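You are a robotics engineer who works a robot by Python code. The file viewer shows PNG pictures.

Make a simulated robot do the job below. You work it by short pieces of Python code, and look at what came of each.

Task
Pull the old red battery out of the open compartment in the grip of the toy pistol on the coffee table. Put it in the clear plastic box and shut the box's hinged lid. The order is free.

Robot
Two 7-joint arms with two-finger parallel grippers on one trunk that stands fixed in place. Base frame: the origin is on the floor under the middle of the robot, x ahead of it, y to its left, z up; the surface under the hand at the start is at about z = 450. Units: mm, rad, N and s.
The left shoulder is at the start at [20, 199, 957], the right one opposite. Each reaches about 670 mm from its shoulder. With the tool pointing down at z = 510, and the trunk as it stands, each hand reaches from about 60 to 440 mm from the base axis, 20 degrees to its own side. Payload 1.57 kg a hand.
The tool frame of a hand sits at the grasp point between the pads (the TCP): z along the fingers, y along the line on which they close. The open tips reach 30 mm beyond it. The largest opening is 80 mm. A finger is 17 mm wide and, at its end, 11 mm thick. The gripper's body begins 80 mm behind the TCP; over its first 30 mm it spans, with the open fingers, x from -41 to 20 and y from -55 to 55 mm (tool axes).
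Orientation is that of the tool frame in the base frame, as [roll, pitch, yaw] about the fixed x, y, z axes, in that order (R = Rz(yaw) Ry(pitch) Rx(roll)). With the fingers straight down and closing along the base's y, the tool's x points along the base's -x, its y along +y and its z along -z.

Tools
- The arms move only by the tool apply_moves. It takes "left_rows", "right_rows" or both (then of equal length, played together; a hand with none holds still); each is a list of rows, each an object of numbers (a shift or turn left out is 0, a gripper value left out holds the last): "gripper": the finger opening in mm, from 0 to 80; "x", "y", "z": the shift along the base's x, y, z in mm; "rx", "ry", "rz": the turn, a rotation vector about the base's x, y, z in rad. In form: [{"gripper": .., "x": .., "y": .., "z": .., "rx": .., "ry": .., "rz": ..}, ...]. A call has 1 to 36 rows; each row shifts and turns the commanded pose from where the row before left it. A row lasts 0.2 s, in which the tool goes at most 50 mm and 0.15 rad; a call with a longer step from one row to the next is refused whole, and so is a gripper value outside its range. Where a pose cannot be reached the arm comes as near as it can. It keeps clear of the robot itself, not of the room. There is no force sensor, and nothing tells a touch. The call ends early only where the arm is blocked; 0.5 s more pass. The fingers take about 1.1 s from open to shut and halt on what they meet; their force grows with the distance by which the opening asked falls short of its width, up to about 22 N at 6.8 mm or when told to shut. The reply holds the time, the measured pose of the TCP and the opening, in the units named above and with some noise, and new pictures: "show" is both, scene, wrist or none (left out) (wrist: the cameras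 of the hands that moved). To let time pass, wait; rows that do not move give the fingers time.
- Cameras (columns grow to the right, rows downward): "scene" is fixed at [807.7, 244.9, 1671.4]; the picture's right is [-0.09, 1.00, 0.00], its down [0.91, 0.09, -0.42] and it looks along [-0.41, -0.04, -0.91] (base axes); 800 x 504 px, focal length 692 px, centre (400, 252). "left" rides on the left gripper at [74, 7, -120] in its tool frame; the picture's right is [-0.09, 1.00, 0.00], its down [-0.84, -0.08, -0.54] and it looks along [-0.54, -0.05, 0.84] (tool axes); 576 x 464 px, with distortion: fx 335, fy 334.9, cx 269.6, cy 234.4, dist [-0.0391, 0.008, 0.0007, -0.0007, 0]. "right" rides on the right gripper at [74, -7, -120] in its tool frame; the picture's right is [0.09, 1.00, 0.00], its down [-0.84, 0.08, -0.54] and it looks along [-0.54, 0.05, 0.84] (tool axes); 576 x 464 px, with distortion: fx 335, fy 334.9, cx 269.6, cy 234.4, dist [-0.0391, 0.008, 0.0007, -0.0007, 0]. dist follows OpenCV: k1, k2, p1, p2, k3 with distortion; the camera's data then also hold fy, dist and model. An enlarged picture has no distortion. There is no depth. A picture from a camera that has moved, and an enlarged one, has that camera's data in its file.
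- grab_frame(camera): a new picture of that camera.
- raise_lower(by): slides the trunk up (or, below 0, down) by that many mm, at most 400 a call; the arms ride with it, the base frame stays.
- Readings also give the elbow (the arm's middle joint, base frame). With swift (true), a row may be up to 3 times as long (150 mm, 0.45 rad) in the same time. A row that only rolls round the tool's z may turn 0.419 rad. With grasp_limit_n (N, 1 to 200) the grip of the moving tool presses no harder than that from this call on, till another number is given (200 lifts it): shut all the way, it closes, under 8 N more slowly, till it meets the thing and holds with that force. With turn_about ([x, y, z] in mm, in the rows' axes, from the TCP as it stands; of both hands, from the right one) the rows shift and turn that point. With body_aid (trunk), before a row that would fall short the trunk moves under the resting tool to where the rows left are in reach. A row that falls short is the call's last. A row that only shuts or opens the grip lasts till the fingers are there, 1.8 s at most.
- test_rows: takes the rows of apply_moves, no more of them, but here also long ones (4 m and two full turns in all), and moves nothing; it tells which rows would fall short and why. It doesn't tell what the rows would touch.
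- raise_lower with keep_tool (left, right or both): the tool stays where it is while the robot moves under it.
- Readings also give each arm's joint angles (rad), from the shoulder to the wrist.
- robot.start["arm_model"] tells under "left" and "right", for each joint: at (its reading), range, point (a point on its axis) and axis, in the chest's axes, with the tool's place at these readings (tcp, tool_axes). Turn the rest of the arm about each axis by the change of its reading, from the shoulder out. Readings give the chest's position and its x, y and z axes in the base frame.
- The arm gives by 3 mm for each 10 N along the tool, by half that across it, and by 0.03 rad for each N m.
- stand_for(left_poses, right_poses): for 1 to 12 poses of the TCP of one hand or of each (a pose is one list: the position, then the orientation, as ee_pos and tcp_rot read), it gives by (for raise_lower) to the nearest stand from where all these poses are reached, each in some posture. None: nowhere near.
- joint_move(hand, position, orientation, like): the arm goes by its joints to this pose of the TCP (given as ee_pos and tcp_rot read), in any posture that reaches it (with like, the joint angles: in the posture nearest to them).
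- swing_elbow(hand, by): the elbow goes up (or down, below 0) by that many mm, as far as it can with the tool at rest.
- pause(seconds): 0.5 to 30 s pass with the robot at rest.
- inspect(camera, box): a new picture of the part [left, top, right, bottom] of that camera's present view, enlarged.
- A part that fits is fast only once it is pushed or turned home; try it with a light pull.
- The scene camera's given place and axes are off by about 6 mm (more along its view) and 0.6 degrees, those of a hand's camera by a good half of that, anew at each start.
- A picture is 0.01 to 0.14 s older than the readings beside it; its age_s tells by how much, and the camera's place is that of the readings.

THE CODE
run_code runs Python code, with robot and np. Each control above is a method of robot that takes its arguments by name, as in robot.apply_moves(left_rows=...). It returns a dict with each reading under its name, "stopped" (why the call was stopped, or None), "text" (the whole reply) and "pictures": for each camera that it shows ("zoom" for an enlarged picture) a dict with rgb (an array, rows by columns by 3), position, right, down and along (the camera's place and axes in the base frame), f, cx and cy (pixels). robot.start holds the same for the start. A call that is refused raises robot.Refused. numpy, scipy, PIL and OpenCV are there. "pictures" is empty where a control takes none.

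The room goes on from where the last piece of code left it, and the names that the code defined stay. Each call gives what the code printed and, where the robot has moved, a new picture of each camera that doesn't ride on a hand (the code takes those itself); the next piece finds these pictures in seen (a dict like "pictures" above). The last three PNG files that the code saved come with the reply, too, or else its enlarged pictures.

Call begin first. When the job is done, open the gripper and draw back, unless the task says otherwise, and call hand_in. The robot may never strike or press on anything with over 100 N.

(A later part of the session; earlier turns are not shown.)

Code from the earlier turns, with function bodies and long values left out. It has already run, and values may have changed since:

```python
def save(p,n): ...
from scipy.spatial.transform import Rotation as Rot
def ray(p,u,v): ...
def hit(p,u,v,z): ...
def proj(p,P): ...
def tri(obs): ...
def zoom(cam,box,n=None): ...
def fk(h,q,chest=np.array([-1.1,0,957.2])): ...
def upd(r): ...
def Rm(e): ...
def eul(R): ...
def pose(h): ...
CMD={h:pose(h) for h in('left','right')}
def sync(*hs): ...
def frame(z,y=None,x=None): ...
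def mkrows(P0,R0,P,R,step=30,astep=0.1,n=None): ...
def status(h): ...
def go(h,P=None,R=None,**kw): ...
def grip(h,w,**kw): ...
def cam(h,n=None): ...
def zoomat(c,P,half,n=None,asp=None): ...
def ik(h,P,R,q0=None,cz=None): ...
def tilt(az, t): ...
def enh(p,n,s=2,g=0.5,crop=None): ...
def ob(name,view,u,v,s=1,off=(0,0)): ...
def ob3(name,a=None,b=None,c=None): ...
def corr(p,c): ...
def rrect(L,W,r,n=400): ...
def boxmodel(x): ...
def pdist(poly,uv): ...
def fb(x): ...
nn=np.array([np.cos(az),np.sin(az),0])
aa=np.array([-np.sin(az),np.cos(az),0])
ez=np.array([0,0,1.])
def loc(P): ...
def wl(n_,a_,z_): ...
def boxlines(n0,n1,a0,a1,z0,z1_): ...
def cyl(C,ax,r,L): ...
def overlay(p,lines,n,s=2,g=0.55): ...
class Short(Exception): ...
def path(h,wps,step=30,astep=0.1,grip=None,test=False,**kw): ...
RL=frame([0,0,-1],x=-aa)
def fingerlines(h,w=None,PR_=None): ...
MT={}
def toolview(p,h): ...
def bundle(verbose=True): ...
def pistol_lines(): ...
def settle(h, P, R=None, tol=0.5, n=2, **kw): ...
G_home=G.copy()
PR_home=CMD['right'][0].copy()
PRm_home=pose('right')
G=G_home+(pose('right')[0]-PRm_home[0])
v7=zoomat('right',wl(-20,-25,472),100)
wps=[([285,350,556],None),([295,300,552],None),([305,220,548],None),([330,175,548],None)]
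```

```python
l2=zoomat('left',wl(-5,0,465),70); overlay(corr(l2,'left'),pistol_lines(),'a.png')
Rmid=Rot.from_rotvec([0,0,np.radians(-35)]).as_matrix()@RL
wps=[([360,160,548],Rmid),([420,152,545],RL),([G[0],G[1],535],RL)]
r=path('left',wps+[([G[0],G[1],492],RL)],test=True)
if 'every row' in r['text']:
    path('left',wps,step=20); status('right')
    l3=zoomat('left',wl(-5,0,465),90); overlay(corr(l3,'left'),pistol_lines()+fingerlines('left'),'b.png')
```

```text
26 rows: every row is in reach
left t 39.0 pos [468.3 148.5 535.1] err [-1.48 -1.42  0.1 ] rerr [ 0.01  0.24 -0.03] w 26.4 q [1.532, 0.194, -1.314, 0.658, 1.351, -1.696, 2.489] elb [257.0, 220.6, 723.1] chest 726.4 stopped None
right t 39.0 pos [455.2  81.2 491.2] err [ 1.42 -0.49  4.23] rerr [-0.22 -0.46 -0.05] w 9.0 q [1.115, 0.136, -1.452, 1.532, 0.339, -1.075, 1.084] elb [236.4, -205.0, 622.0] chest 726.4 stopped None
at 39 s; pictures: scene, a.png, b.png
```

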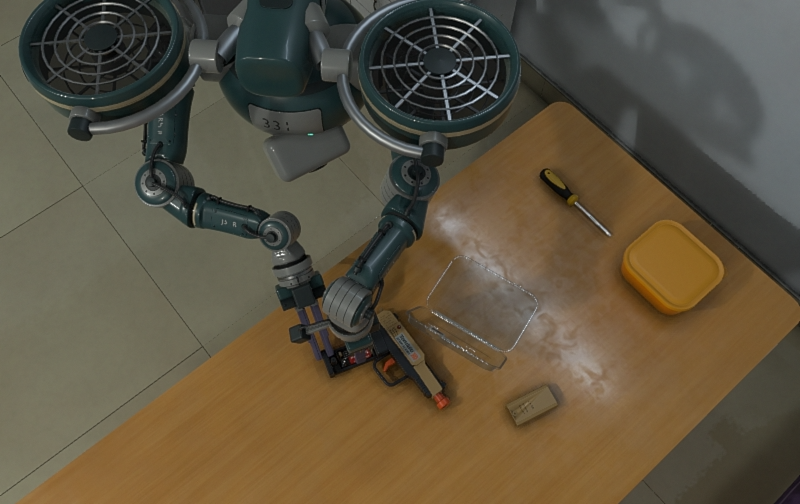

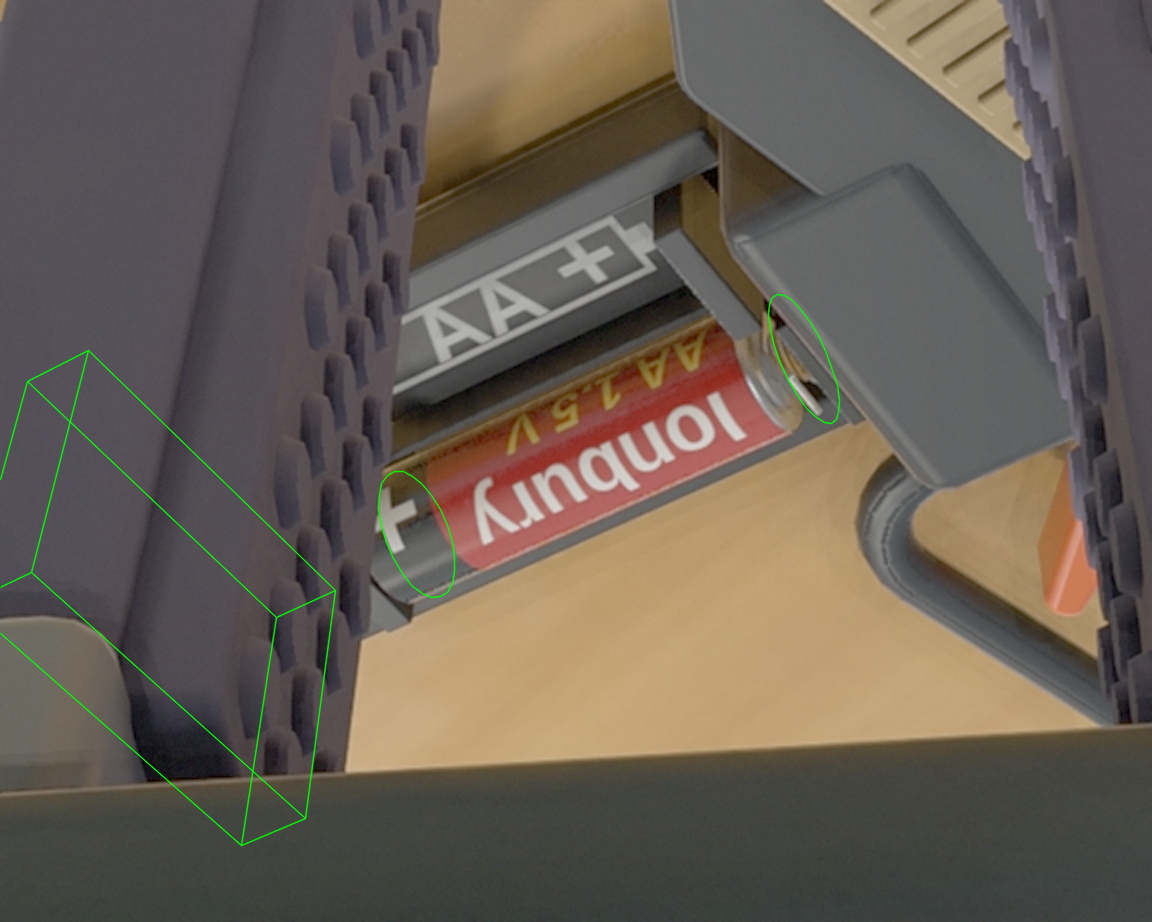

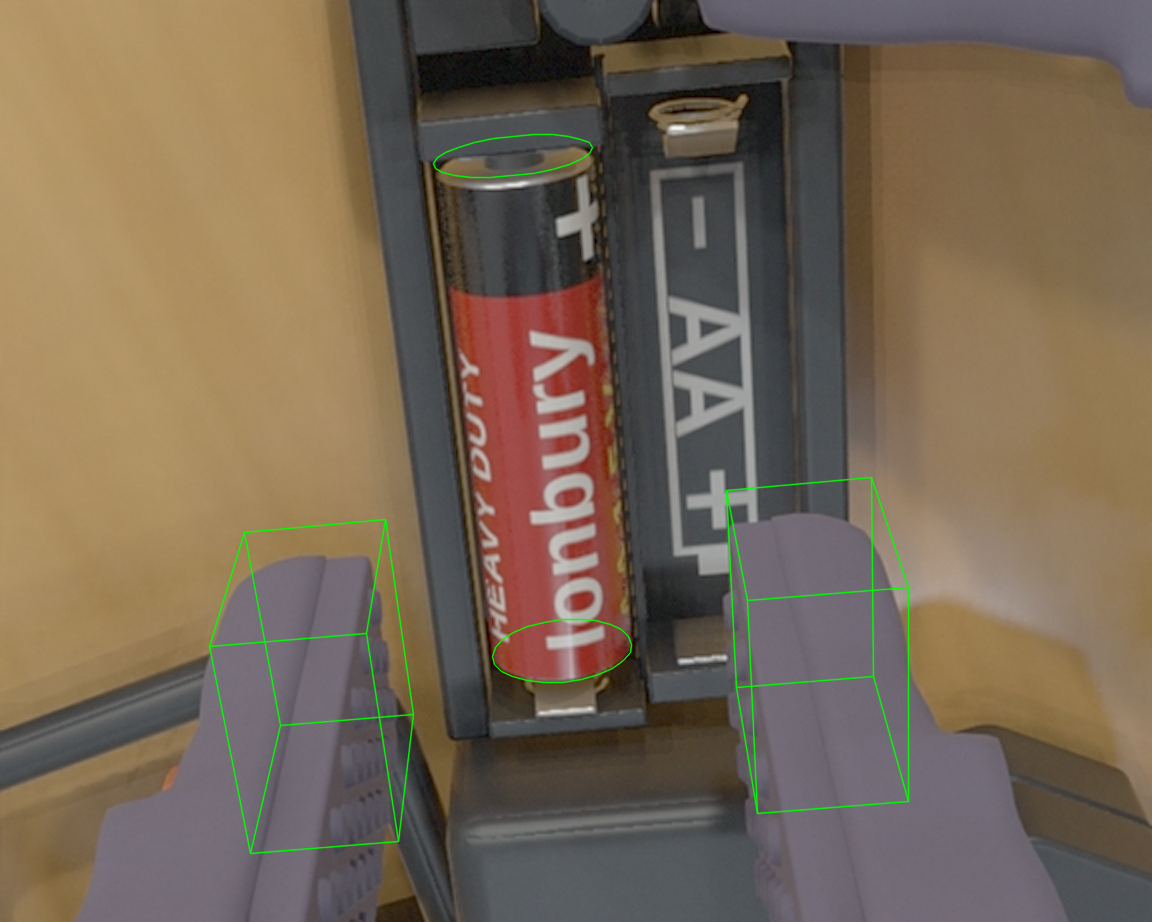

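```python
def toolpose(p,h):
    A=np.c_[p['right'],p['down'],p['along']]; R=A@MT[h][1].T; U,_,Vt=np.linalg.svd(R); R=U@Vt
    return np.array(p['position'])-R@MT[h][0],R
def look(nl='a.png',nr='b.png',bat=True):
    global lv,rv_
    lv=zoomat('left',wl(-3,0,467),80); TP=toolpose(lv,'left')
    L=(cyl(wl(0,-1,G[2]),aa,7.1,49) if bat else [])+fingerlines('left',PR_=TP)
    overlay(corr(lv,'left'),L,nl)
    rv_=zoomat('right',wl(-10,0,470),70); overlay(corr(rv_,'right'),L,nr)
    print('tip by cam',loc(TP[0]+30*TP[1][:,2]),'by reading',loc(pose('left')[0]+30*pose('left')[1][:,2]),'rot',np.degrees(Rot.from_matrix(TP[1]@RL.T).as_rotvec()))
go('left',[G[0]+1,G[1]+1,512],RL,step=8,grip=22)
upd(robot.pause(seconds=0.5)); status('left')
look()
```

```text
left t 40.2 pos [468.5 149.8 511.1] err [-2.28 -1.12 -0.9 ] rerr [ 0.06  0.13 -0.03] w 22.1 q [1.484, 0.195, -1.318, 0.654, 1.33, -1.648, 2.482] elb [259.4, 222.8, 714.5] chest 726.4 stopped None
left t 40.7 pos [468.5 149.7 511.3] err [-2.28 -1.22 -0.7 ] rerr [ 0.06  0.13 -0.03] w 22.1 q [1.484, 0.195, -1.318, 0.654, 1.33, -1.648, 2.482] elb [259.4, 222.8, 714.5] chest 726.4 stopped None
tip by cam [ -0.34   1.99 482.76] by reading [ -1.29   0.44 481.3 ] rot [0.07 0.14 0.02]
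at 41 s; pictures: scene, a.png, b.png
```

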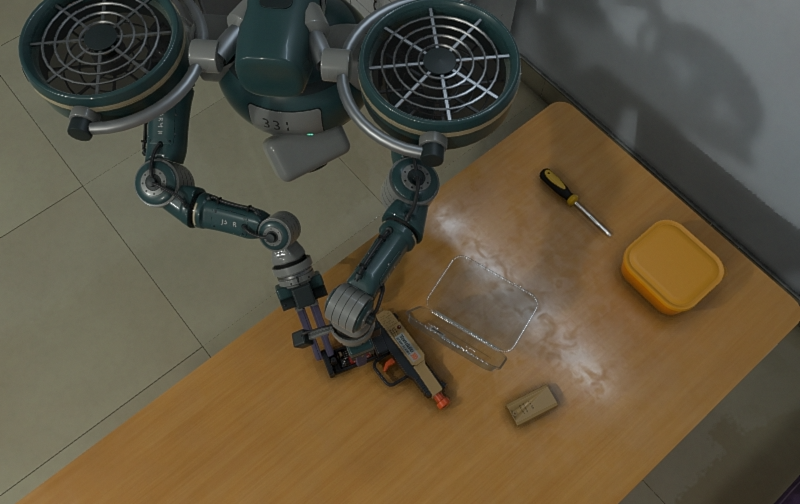

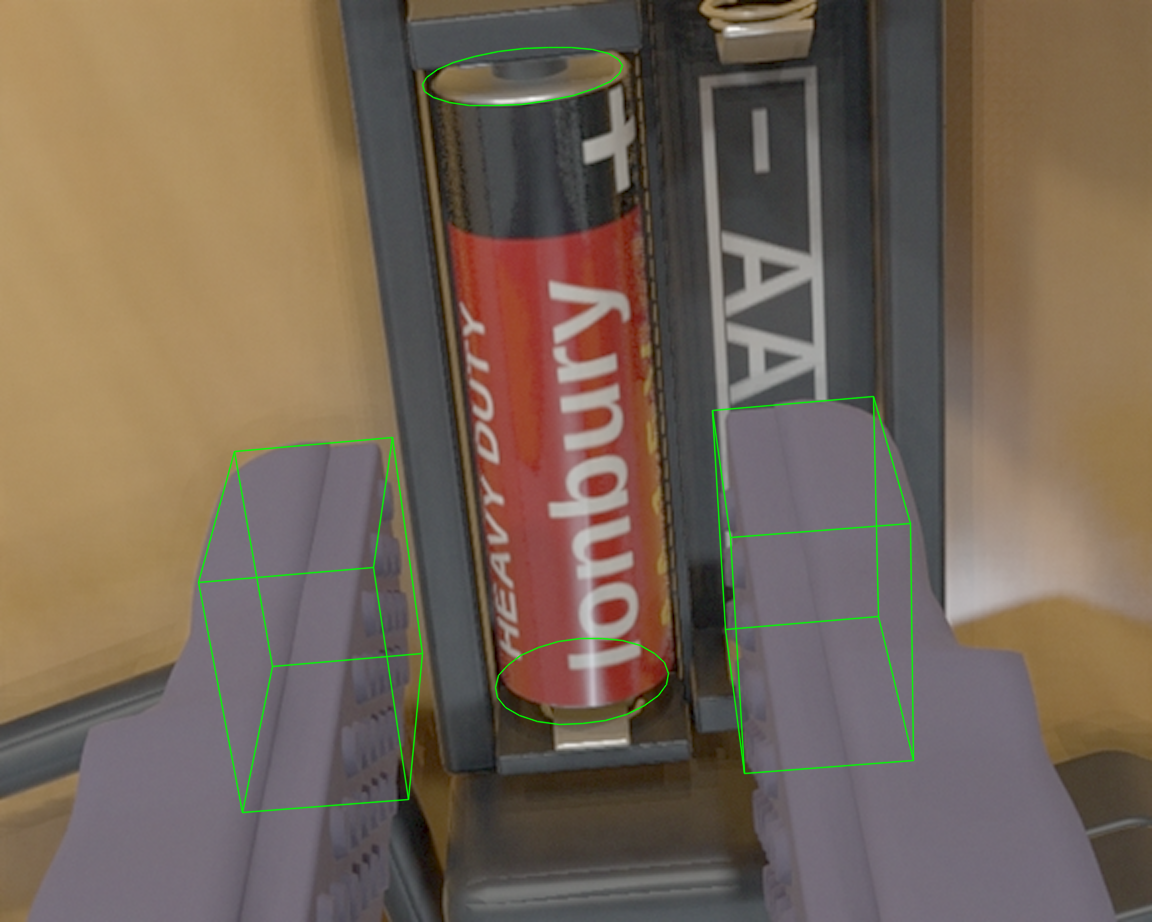

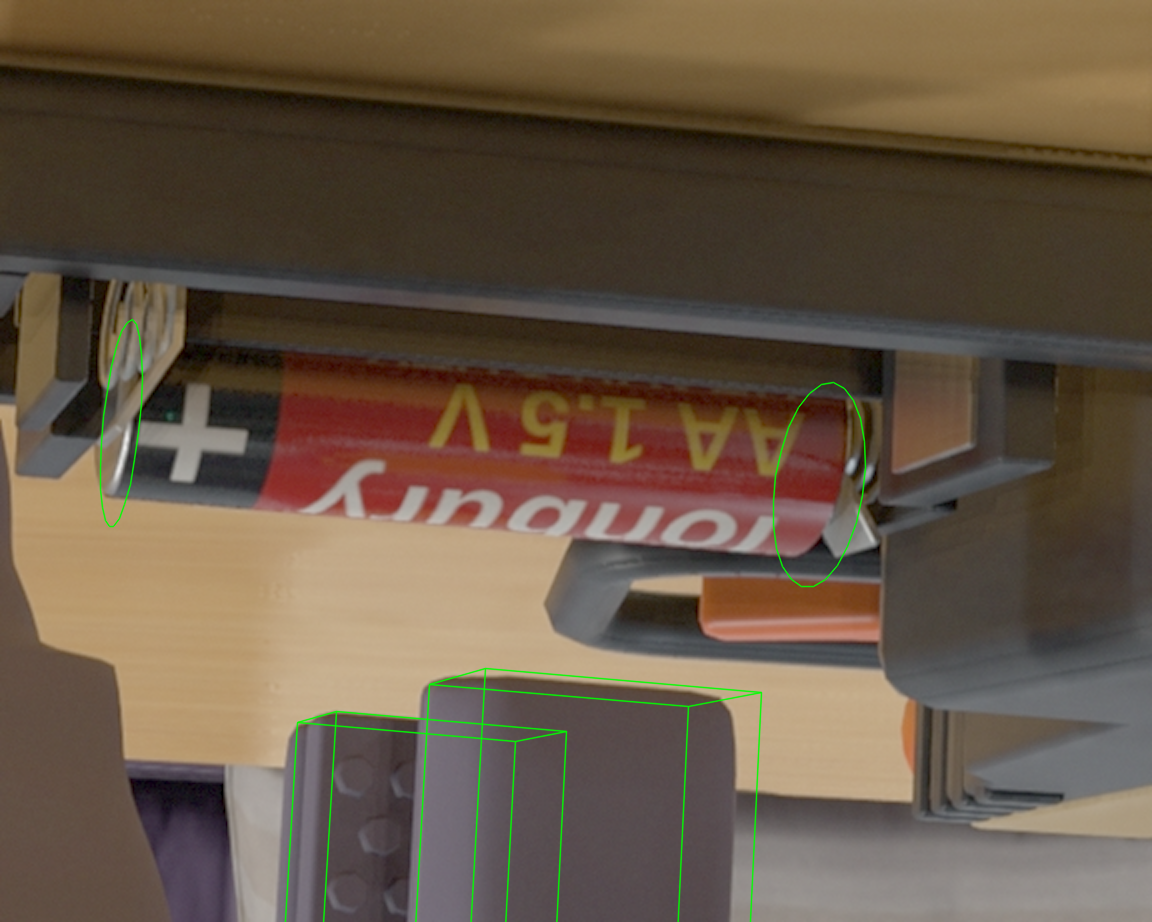

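```python
G[2]=463.4
go('left',CMD['left'][0]-3*aa-17*ez,step=5)
upd(robot.pause(seconds=0.5)); status('left')
look()
```

```text
left t 41.9 pos [469.8 146.6 496.5] err [-2.35 -1.65  1.5 ] rerr [ 0.06  0.13 -0.03] w 22.1 q [1.452, 0.169, -1.321, 0.613, 1.316, -1.609, 2.466] elb [258.3, 214.0, 704.7] chest 726.4 stopped None
left t 42.4 pos [469.8 146.5 496.6] err [-2.35 -1.75  1.6 ] rerr [ 0.06  0.13 -0.03] w 22.1 q [1.452, 0.171, -1.321, 0.614, 1.316, -1.609, 2.466] elb [258.3, 214.0, 704.7] chest 726.4 stopped None
tip by cam [  0.13  -1.45 466.25] by reading [ -1.59  -3.   466.6 ] rot [0.13 0.19 0.02]
at 42 s; pictures: scene, a.png, b.png
```

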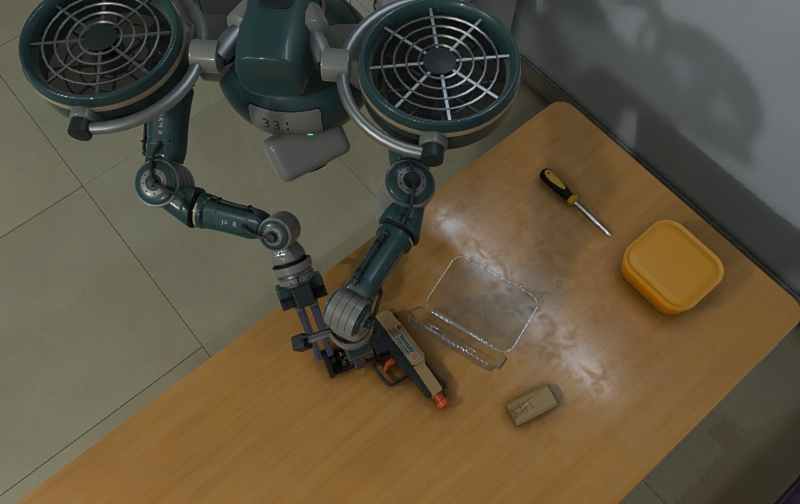

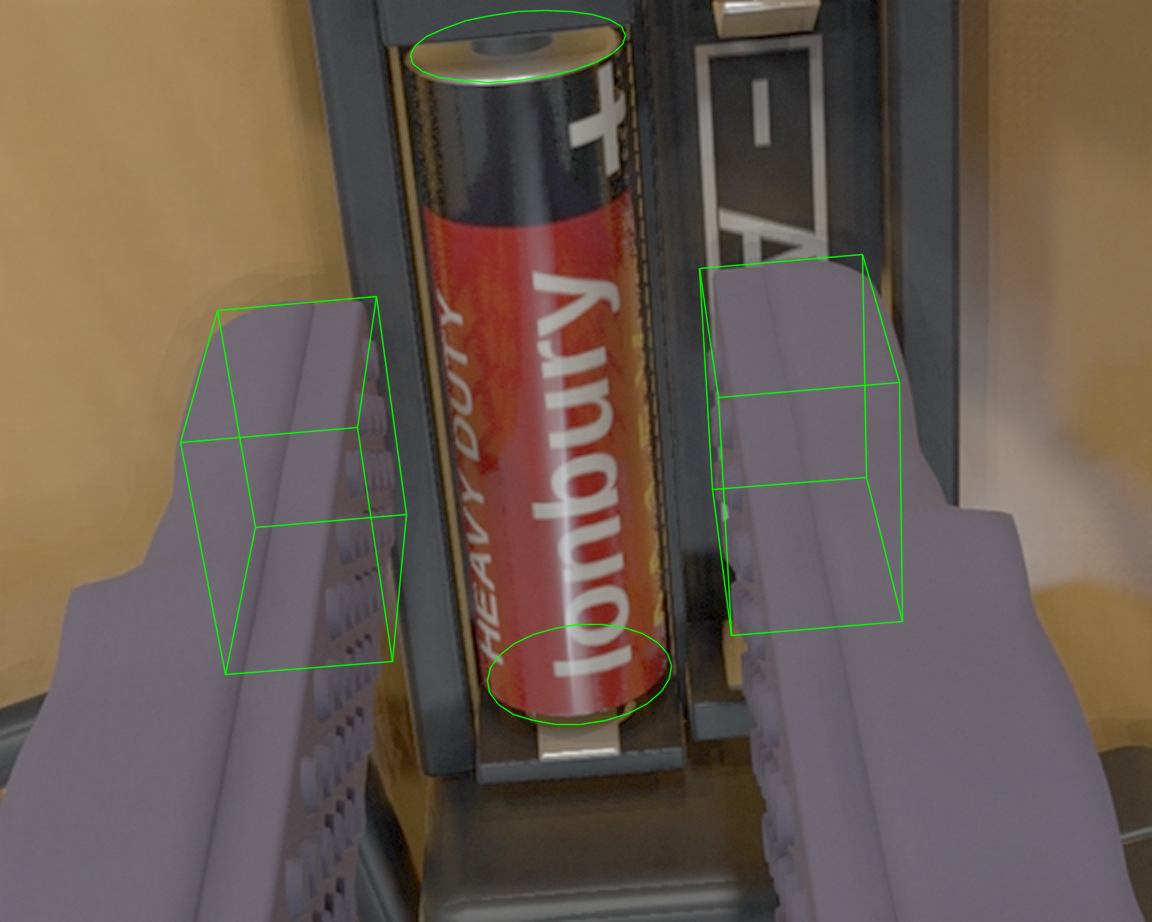

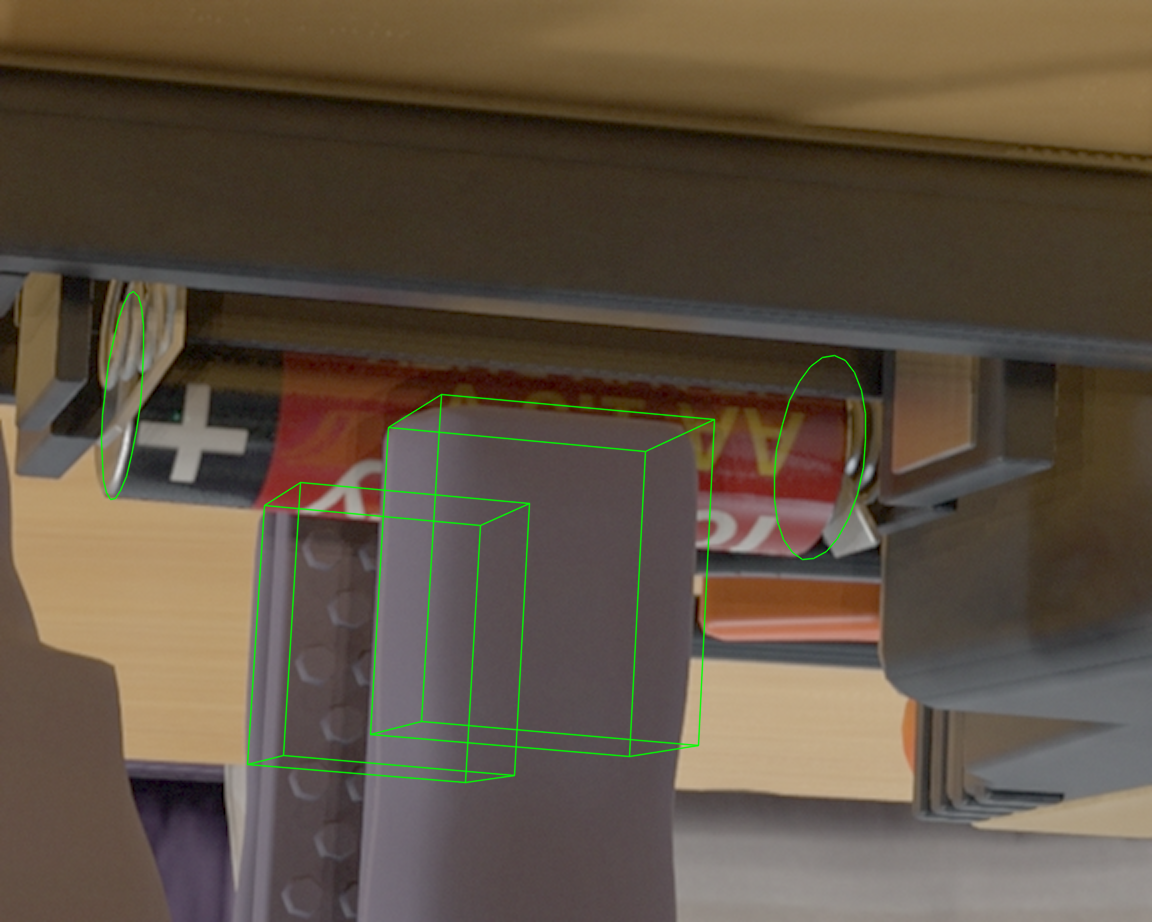

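```python
go('left',CMD['left'][0]-4.6*ez,step=2.4,grip=18.5)
upd(robot.pause(seconds=0.5)); status('left'); status('right')
look()
```

```text
left t 43.1 pos [470.4 147.  492.5] err [-1.75 -1.25  2.1 ] rerr [ 0.06  0.13 -0.14] w 18.3 q [1.442, 0.176, -1.319, 0.625, 1.312, -1.602, 2.47] elb [258.6, 215.6, 704.1] chest 726.5 stopped None
left t 43.6 pos [470.4 147.  492.5] err [-1.75 -1.25  2.1 ] rerr [ 0.06  0.13 -0.14] w 18.3 q [1.442, 0.176, -1.319, 0.625, 1.312, -1.602, 2.47] elb [258.6, 215.6, 704.1] chest 726.4 stopped None
right t 43.6 pos [455.3  81.2 491.1] err [ 1.52 -0.49  4.13] rerr [-0.16 -0.43  0.04] w 9.0 q [1.115, 0.136, -1.452, 1.531, 0.339, -1.073, 1.084] elb [236.6, -207.5, 623.8] chest 726.4 stopped None
tip by cam [ -1.63   0.33 461.74] by reading [ -0.83  -2.83 462.5 ] rot [0.12 0.18 0.02]
at 44 s; pictures: scene, a.png, b.png
```

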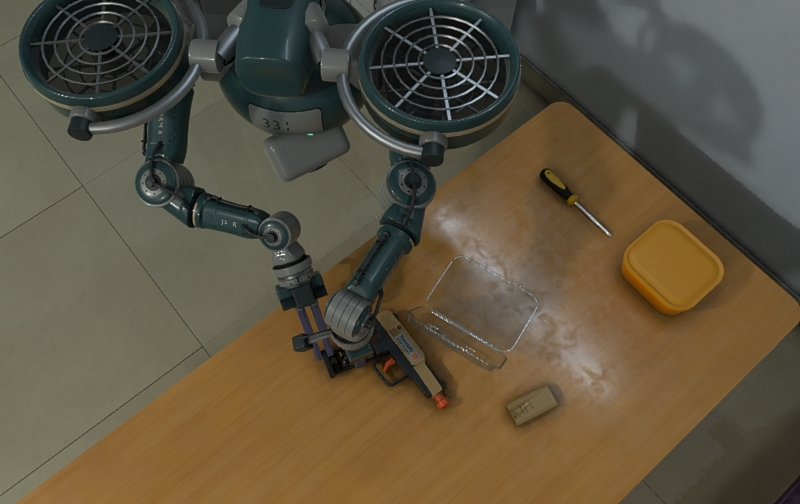

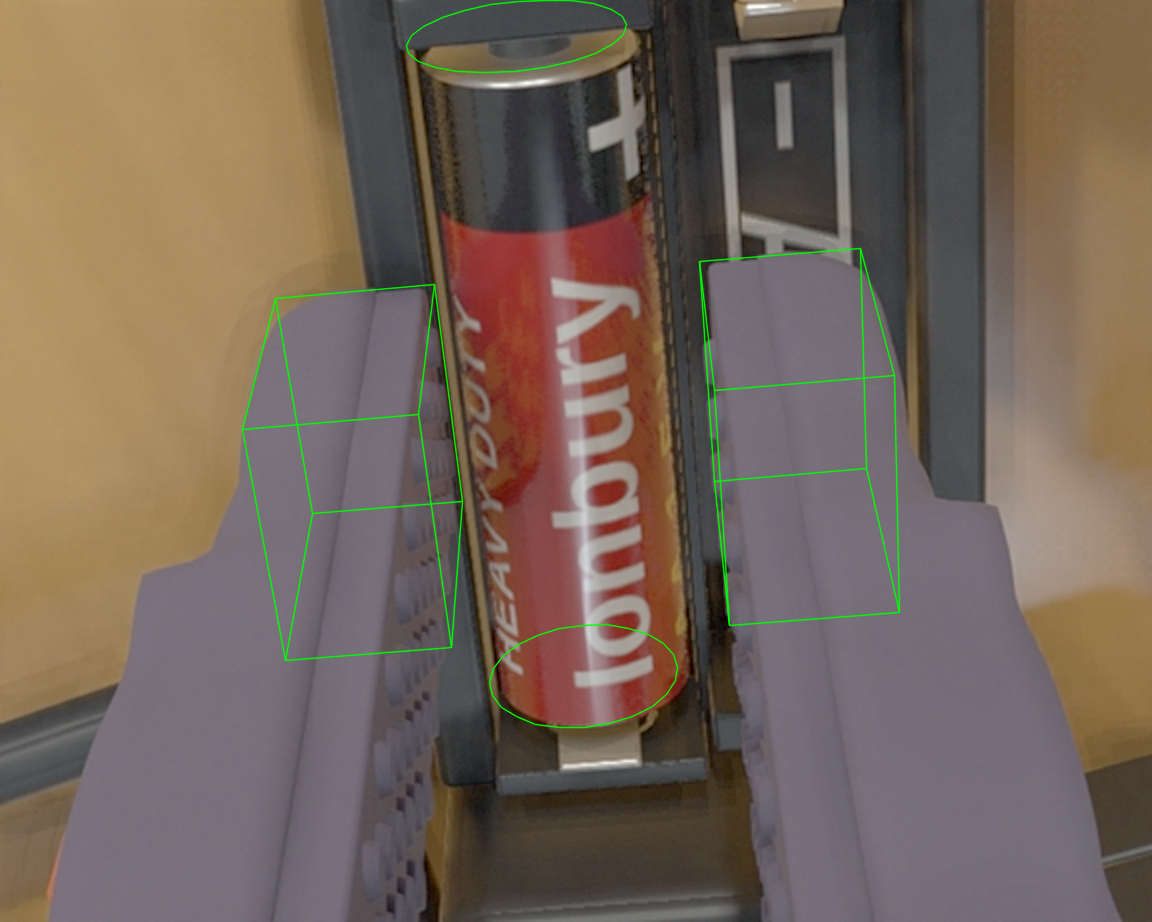

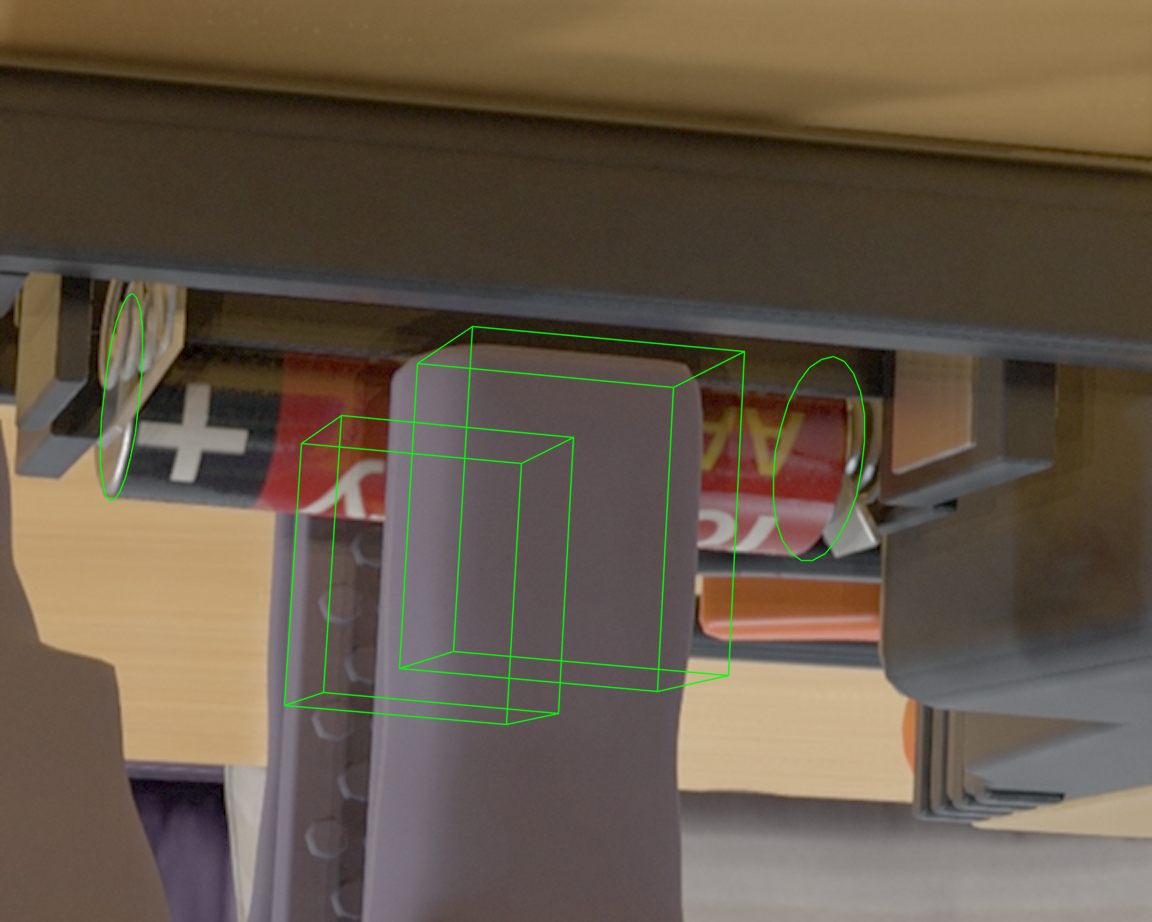

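```python
go('left',CMD['left'][0]-1.4*ez+0.8*nn)
upd(robot.pause(seconds=0.5)); status('left'); status('right')
lbox=[190,120,350,249]; rbox=[305,130,445,243]
def look2():
    global lv,rv_
    lv=zoom('left',lbox); enh(lv,'a.png',g=0.55); rv_=zoom('right',rbox); enh(rv_,'b.png',g=0.5)
look()
```

```text
left t 44.1 pos [470.8 147.1 492.5] err [-2.06 -1.51  3.5 ] rerr [ 0.01  0.24 -0.03] w 17.7 q [1.445, 0.168, -1.319, 0.604, 1.312, -1.6, 2.459] elb [261.3, 214.6, 705.7] chest 726.5 stopped None
left t 44.6 pos [470.9 147.1 492.5] err [-1.96 -1.51  3.5 ] rerr [ 0.01  0.24 -0.03] w 17.7 q [1.445, 0.166, -1.319, 0.602, 1.312, -1.6, 2.459] elb [260.8, 213.8, 700.9] chest 726.4 stopped None
right t 44.6 pos [455.5  81.3 491.1] err [ 1.72 -0.39  4.13] rerr [-0.16 -0.43 -0.07] w 9.0 q [1.115, 0.134, -1.452, 1.529, 0.339, -1.073, 1.084] elb [236.1, -206.9, 623.2] chest 726.4 stopped None
tip by cam [ -0.82  -0.52 461.81] by reading [ -0.4   -2.96 462.5 ] rot [ 0.02  0.36 -0.12]
at 45 s; pictures: scene, a.png, b.png
```

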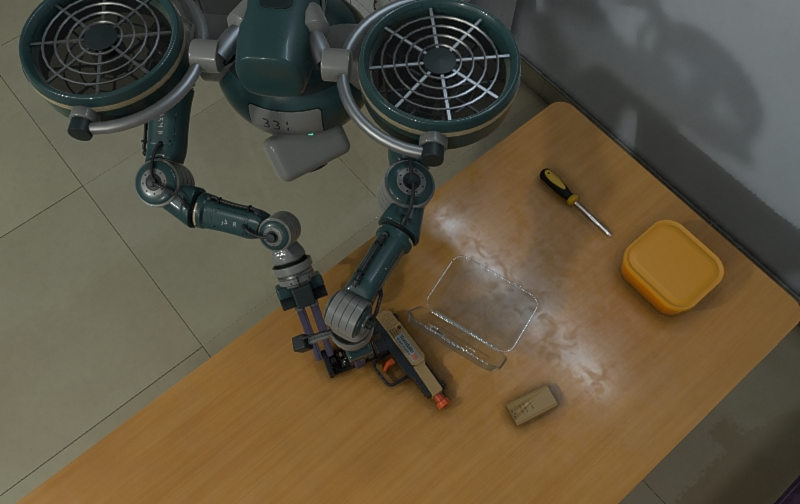

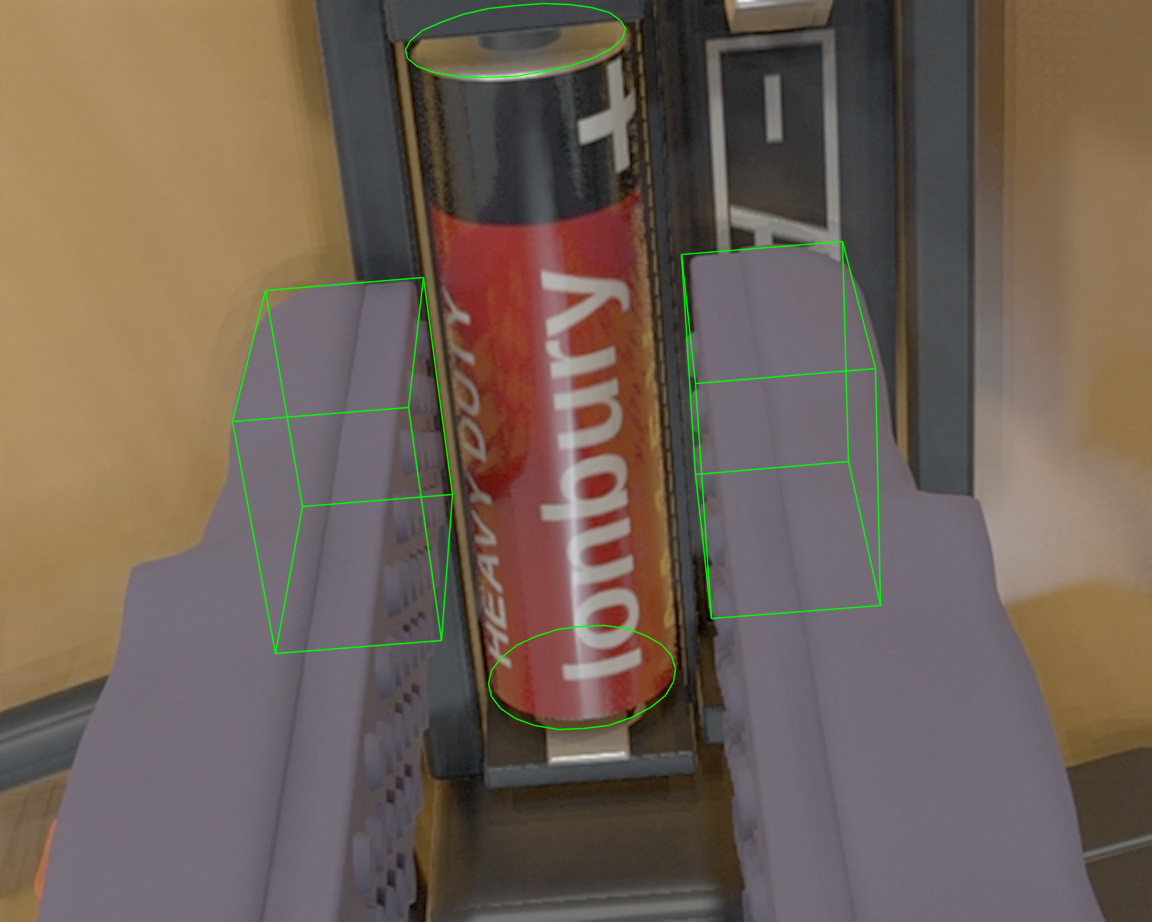

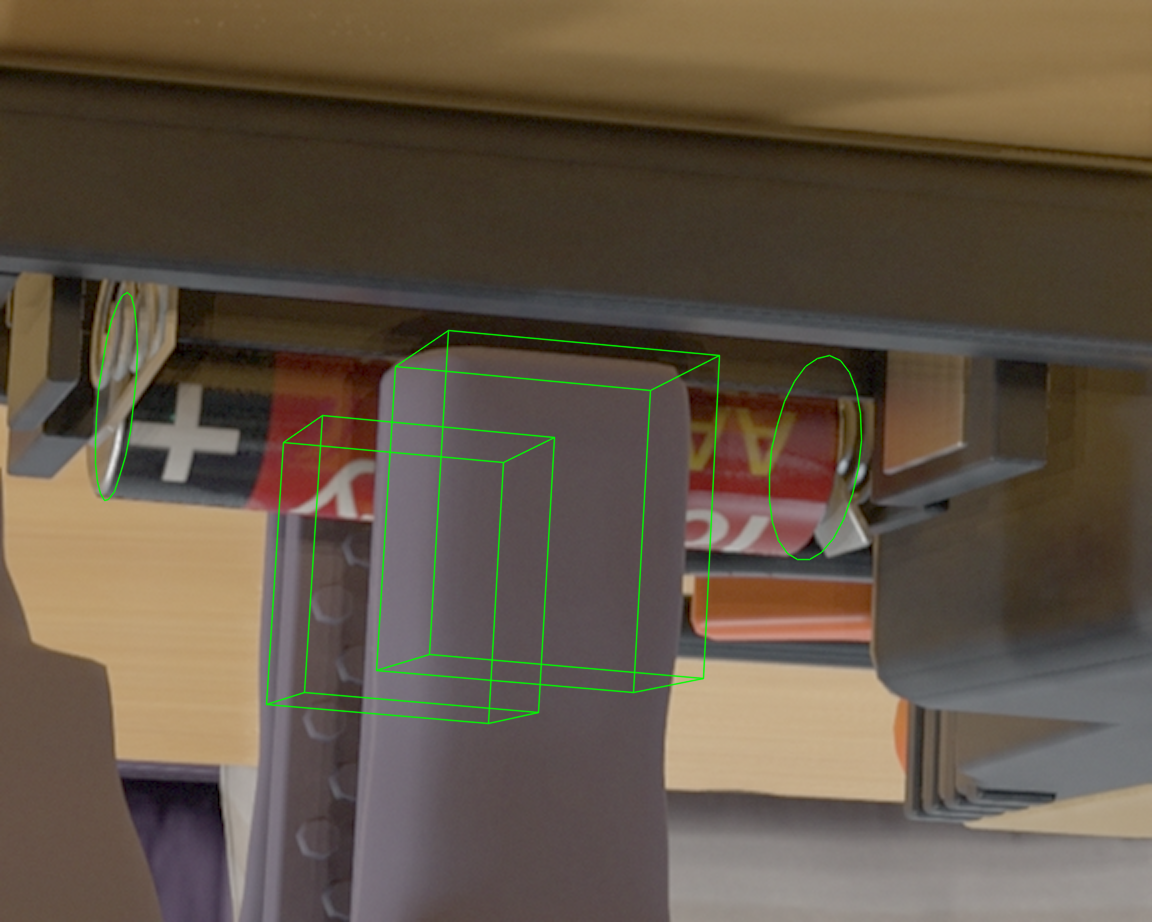

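```python
grip('left',0)
upd(robot.pause(seconds=0.5)); status('left'); status('right')
look2()
```

```text
left t 45.4 pos [471.6 148.6 491.4] err [-1.26 -0.01  2.4 ] rerr [ 0.07 -0.13  0.09] w 12.8 q [1.443, 0.171, -1.319, 0.613, 1.311, -1.599, 2.464] elb [257.1, 213.7, 702.1] chest 726.4 stopped None
left t 45.9 pos [471.6 148.6 491.4] err [-1.26 -0.01  2.4 ] rerr [ 0.07 -0.13  0.09] w 12.8 q [1.443, 0.173, -1.319, 0.613, 1.311, -1.599, 2.464] elb [257.1, 213.7, 702.1] chest 726.4 stopped None
right t 45.9 pos [455.6  81.3 491.1] err [ 1.82 -0.39  4.13] rerr [-0.22 -0.46 -0.05] w 9.0 q [1.114, 0.136, -1.452, 1.531, 0.339, -1.073, 1.084] elb [236.6, -203.9, 623.1] chest 726.4 stopped None
at 46 s; pictures: scene, a.png, b.png
```

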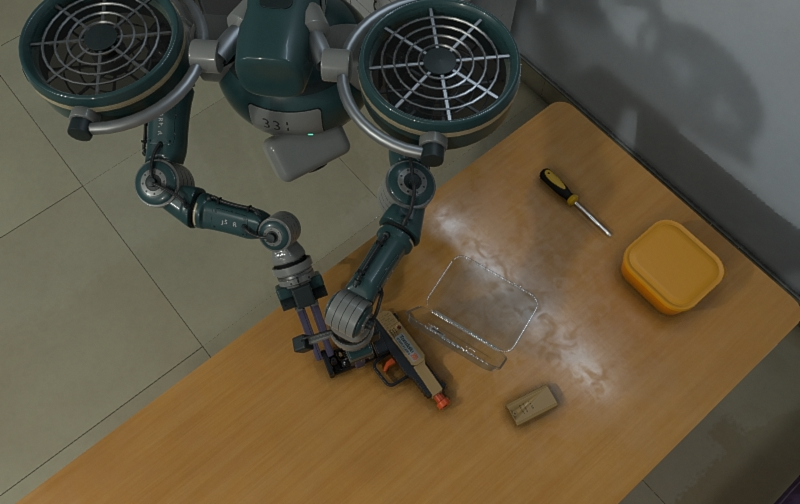

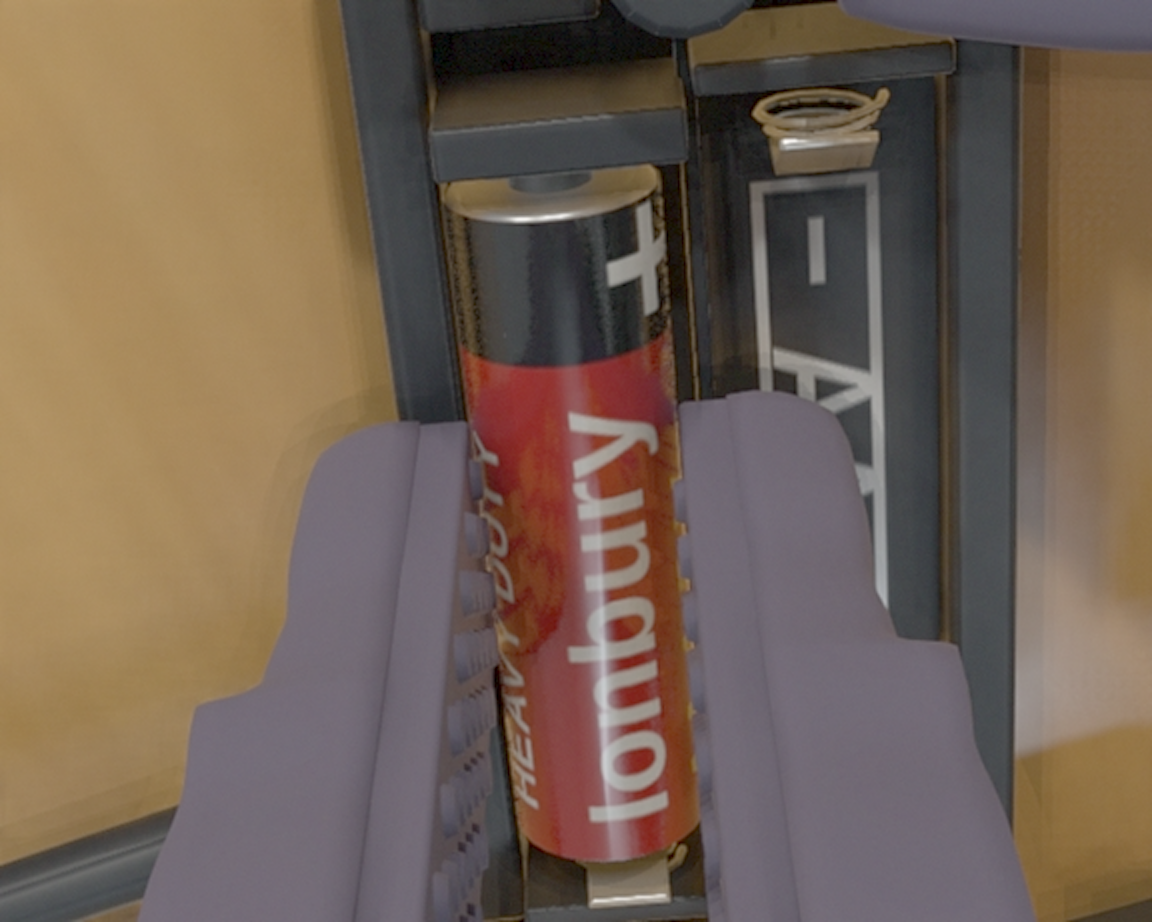

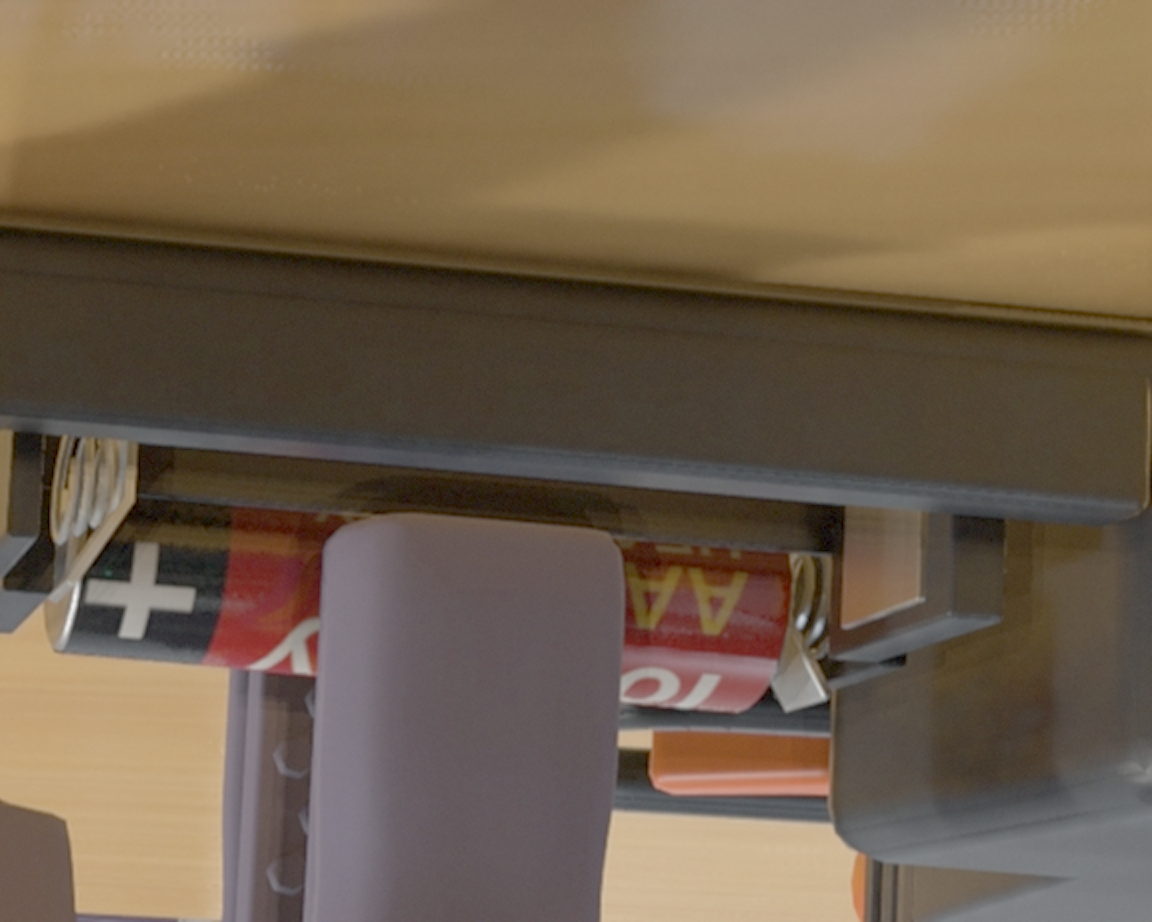

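```python
go('left',CMD['left'][0]+6*ez,step=1)
status('right')
look2()
```

```text
left t 47.4 pos [471.  147.8 494.5] err [-1.86 -0.81 -0.5 ] rerr [0.04 0.06 0.03] w 12.8 q [1.45, 0.171, -1.316, 0.609, 1.311, -1.609, 2.463] elb [259.2, 212.5, 703.8] chest 726.4 stopped None
right t 47.4 pos [455.5  81.3 491.1] err [ 1.72 -0.39  4.13] rerr [-0.16 -0.43 -0.13] w 9.0 q [1.114, 0.136, -1.452, 1.529, 0.337, -1.072, 1.084] elb [237.9, -203.7, 621.2] chest 726.4 stopped None
at 47 s; pictures: scene, a.png, b.png
```

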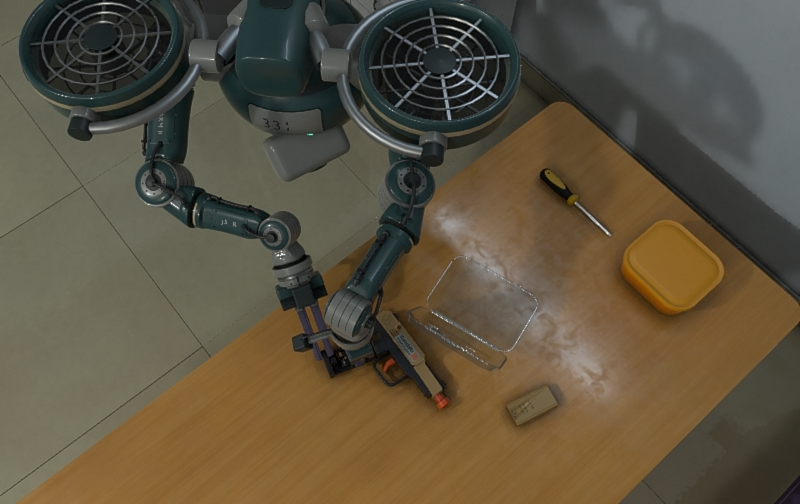

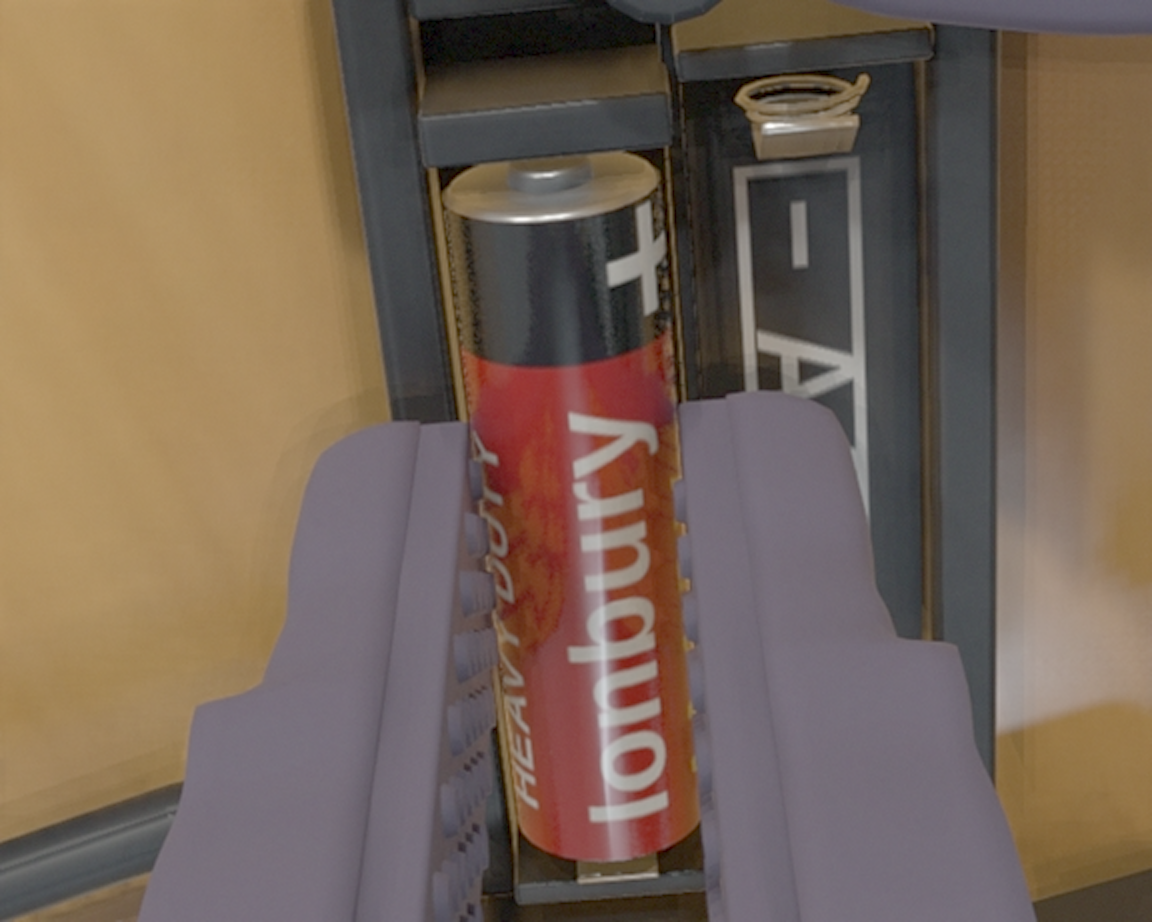

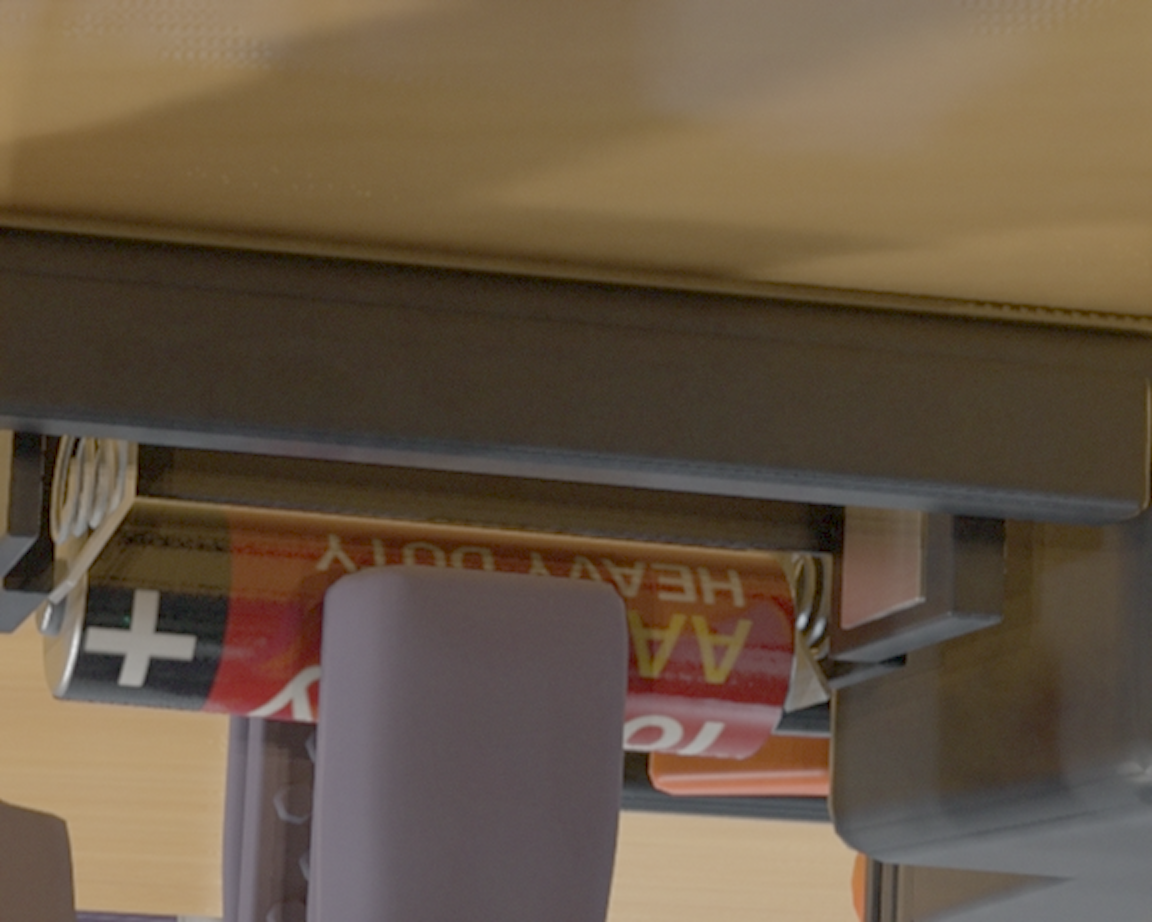

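```python
go('left',CMD['left'][0]+14*ez,step=1.5)
go('left',CMD['left'][0]+25*ez,step=5)
status('right')
lv=zoom('left',lbox); enh(lv,'a.png',g=0.55); w=cam('right'); enh(w,'b.png',g=0.6);
```

```text
left t 49.7 pos [469.6 148.6 509.1] err [-3.26 -0.01  0.1 ] rerr [ 0.09 -0.06  0.03] w 12.8 q [1.475, 0.182, -1.304, 0.634, 1.314, -1.642, 2.473] elb [261.1, 215.2, 709.6] chest 726.4 stopped None
left t 51.2 pos [471.  146.6 535.3] err [-1.86 -2.01  1.3 ] rerr [0.04 0.06 0.03] w 12.8 q [1.529, 0.175, -1.285, 0.623, 1.319, -1.7, 2.468] elb [259.3, 216.7, 725.5] chest 726.4 stopped None
right t 51.2 pos [455.6  81.3 491.1] err [ 1.82 -0.39  4.13] rerr [-0.04 -0.43  0.18] w 9.0 q [1.114, 0.136, -1.452, 1.529, 0.339, -1.072, 1.084] elb [237.2, -207.0, 622.4] chest 726.4 stopped None
at 51 s; pictures: scene, a.png, b.png
```

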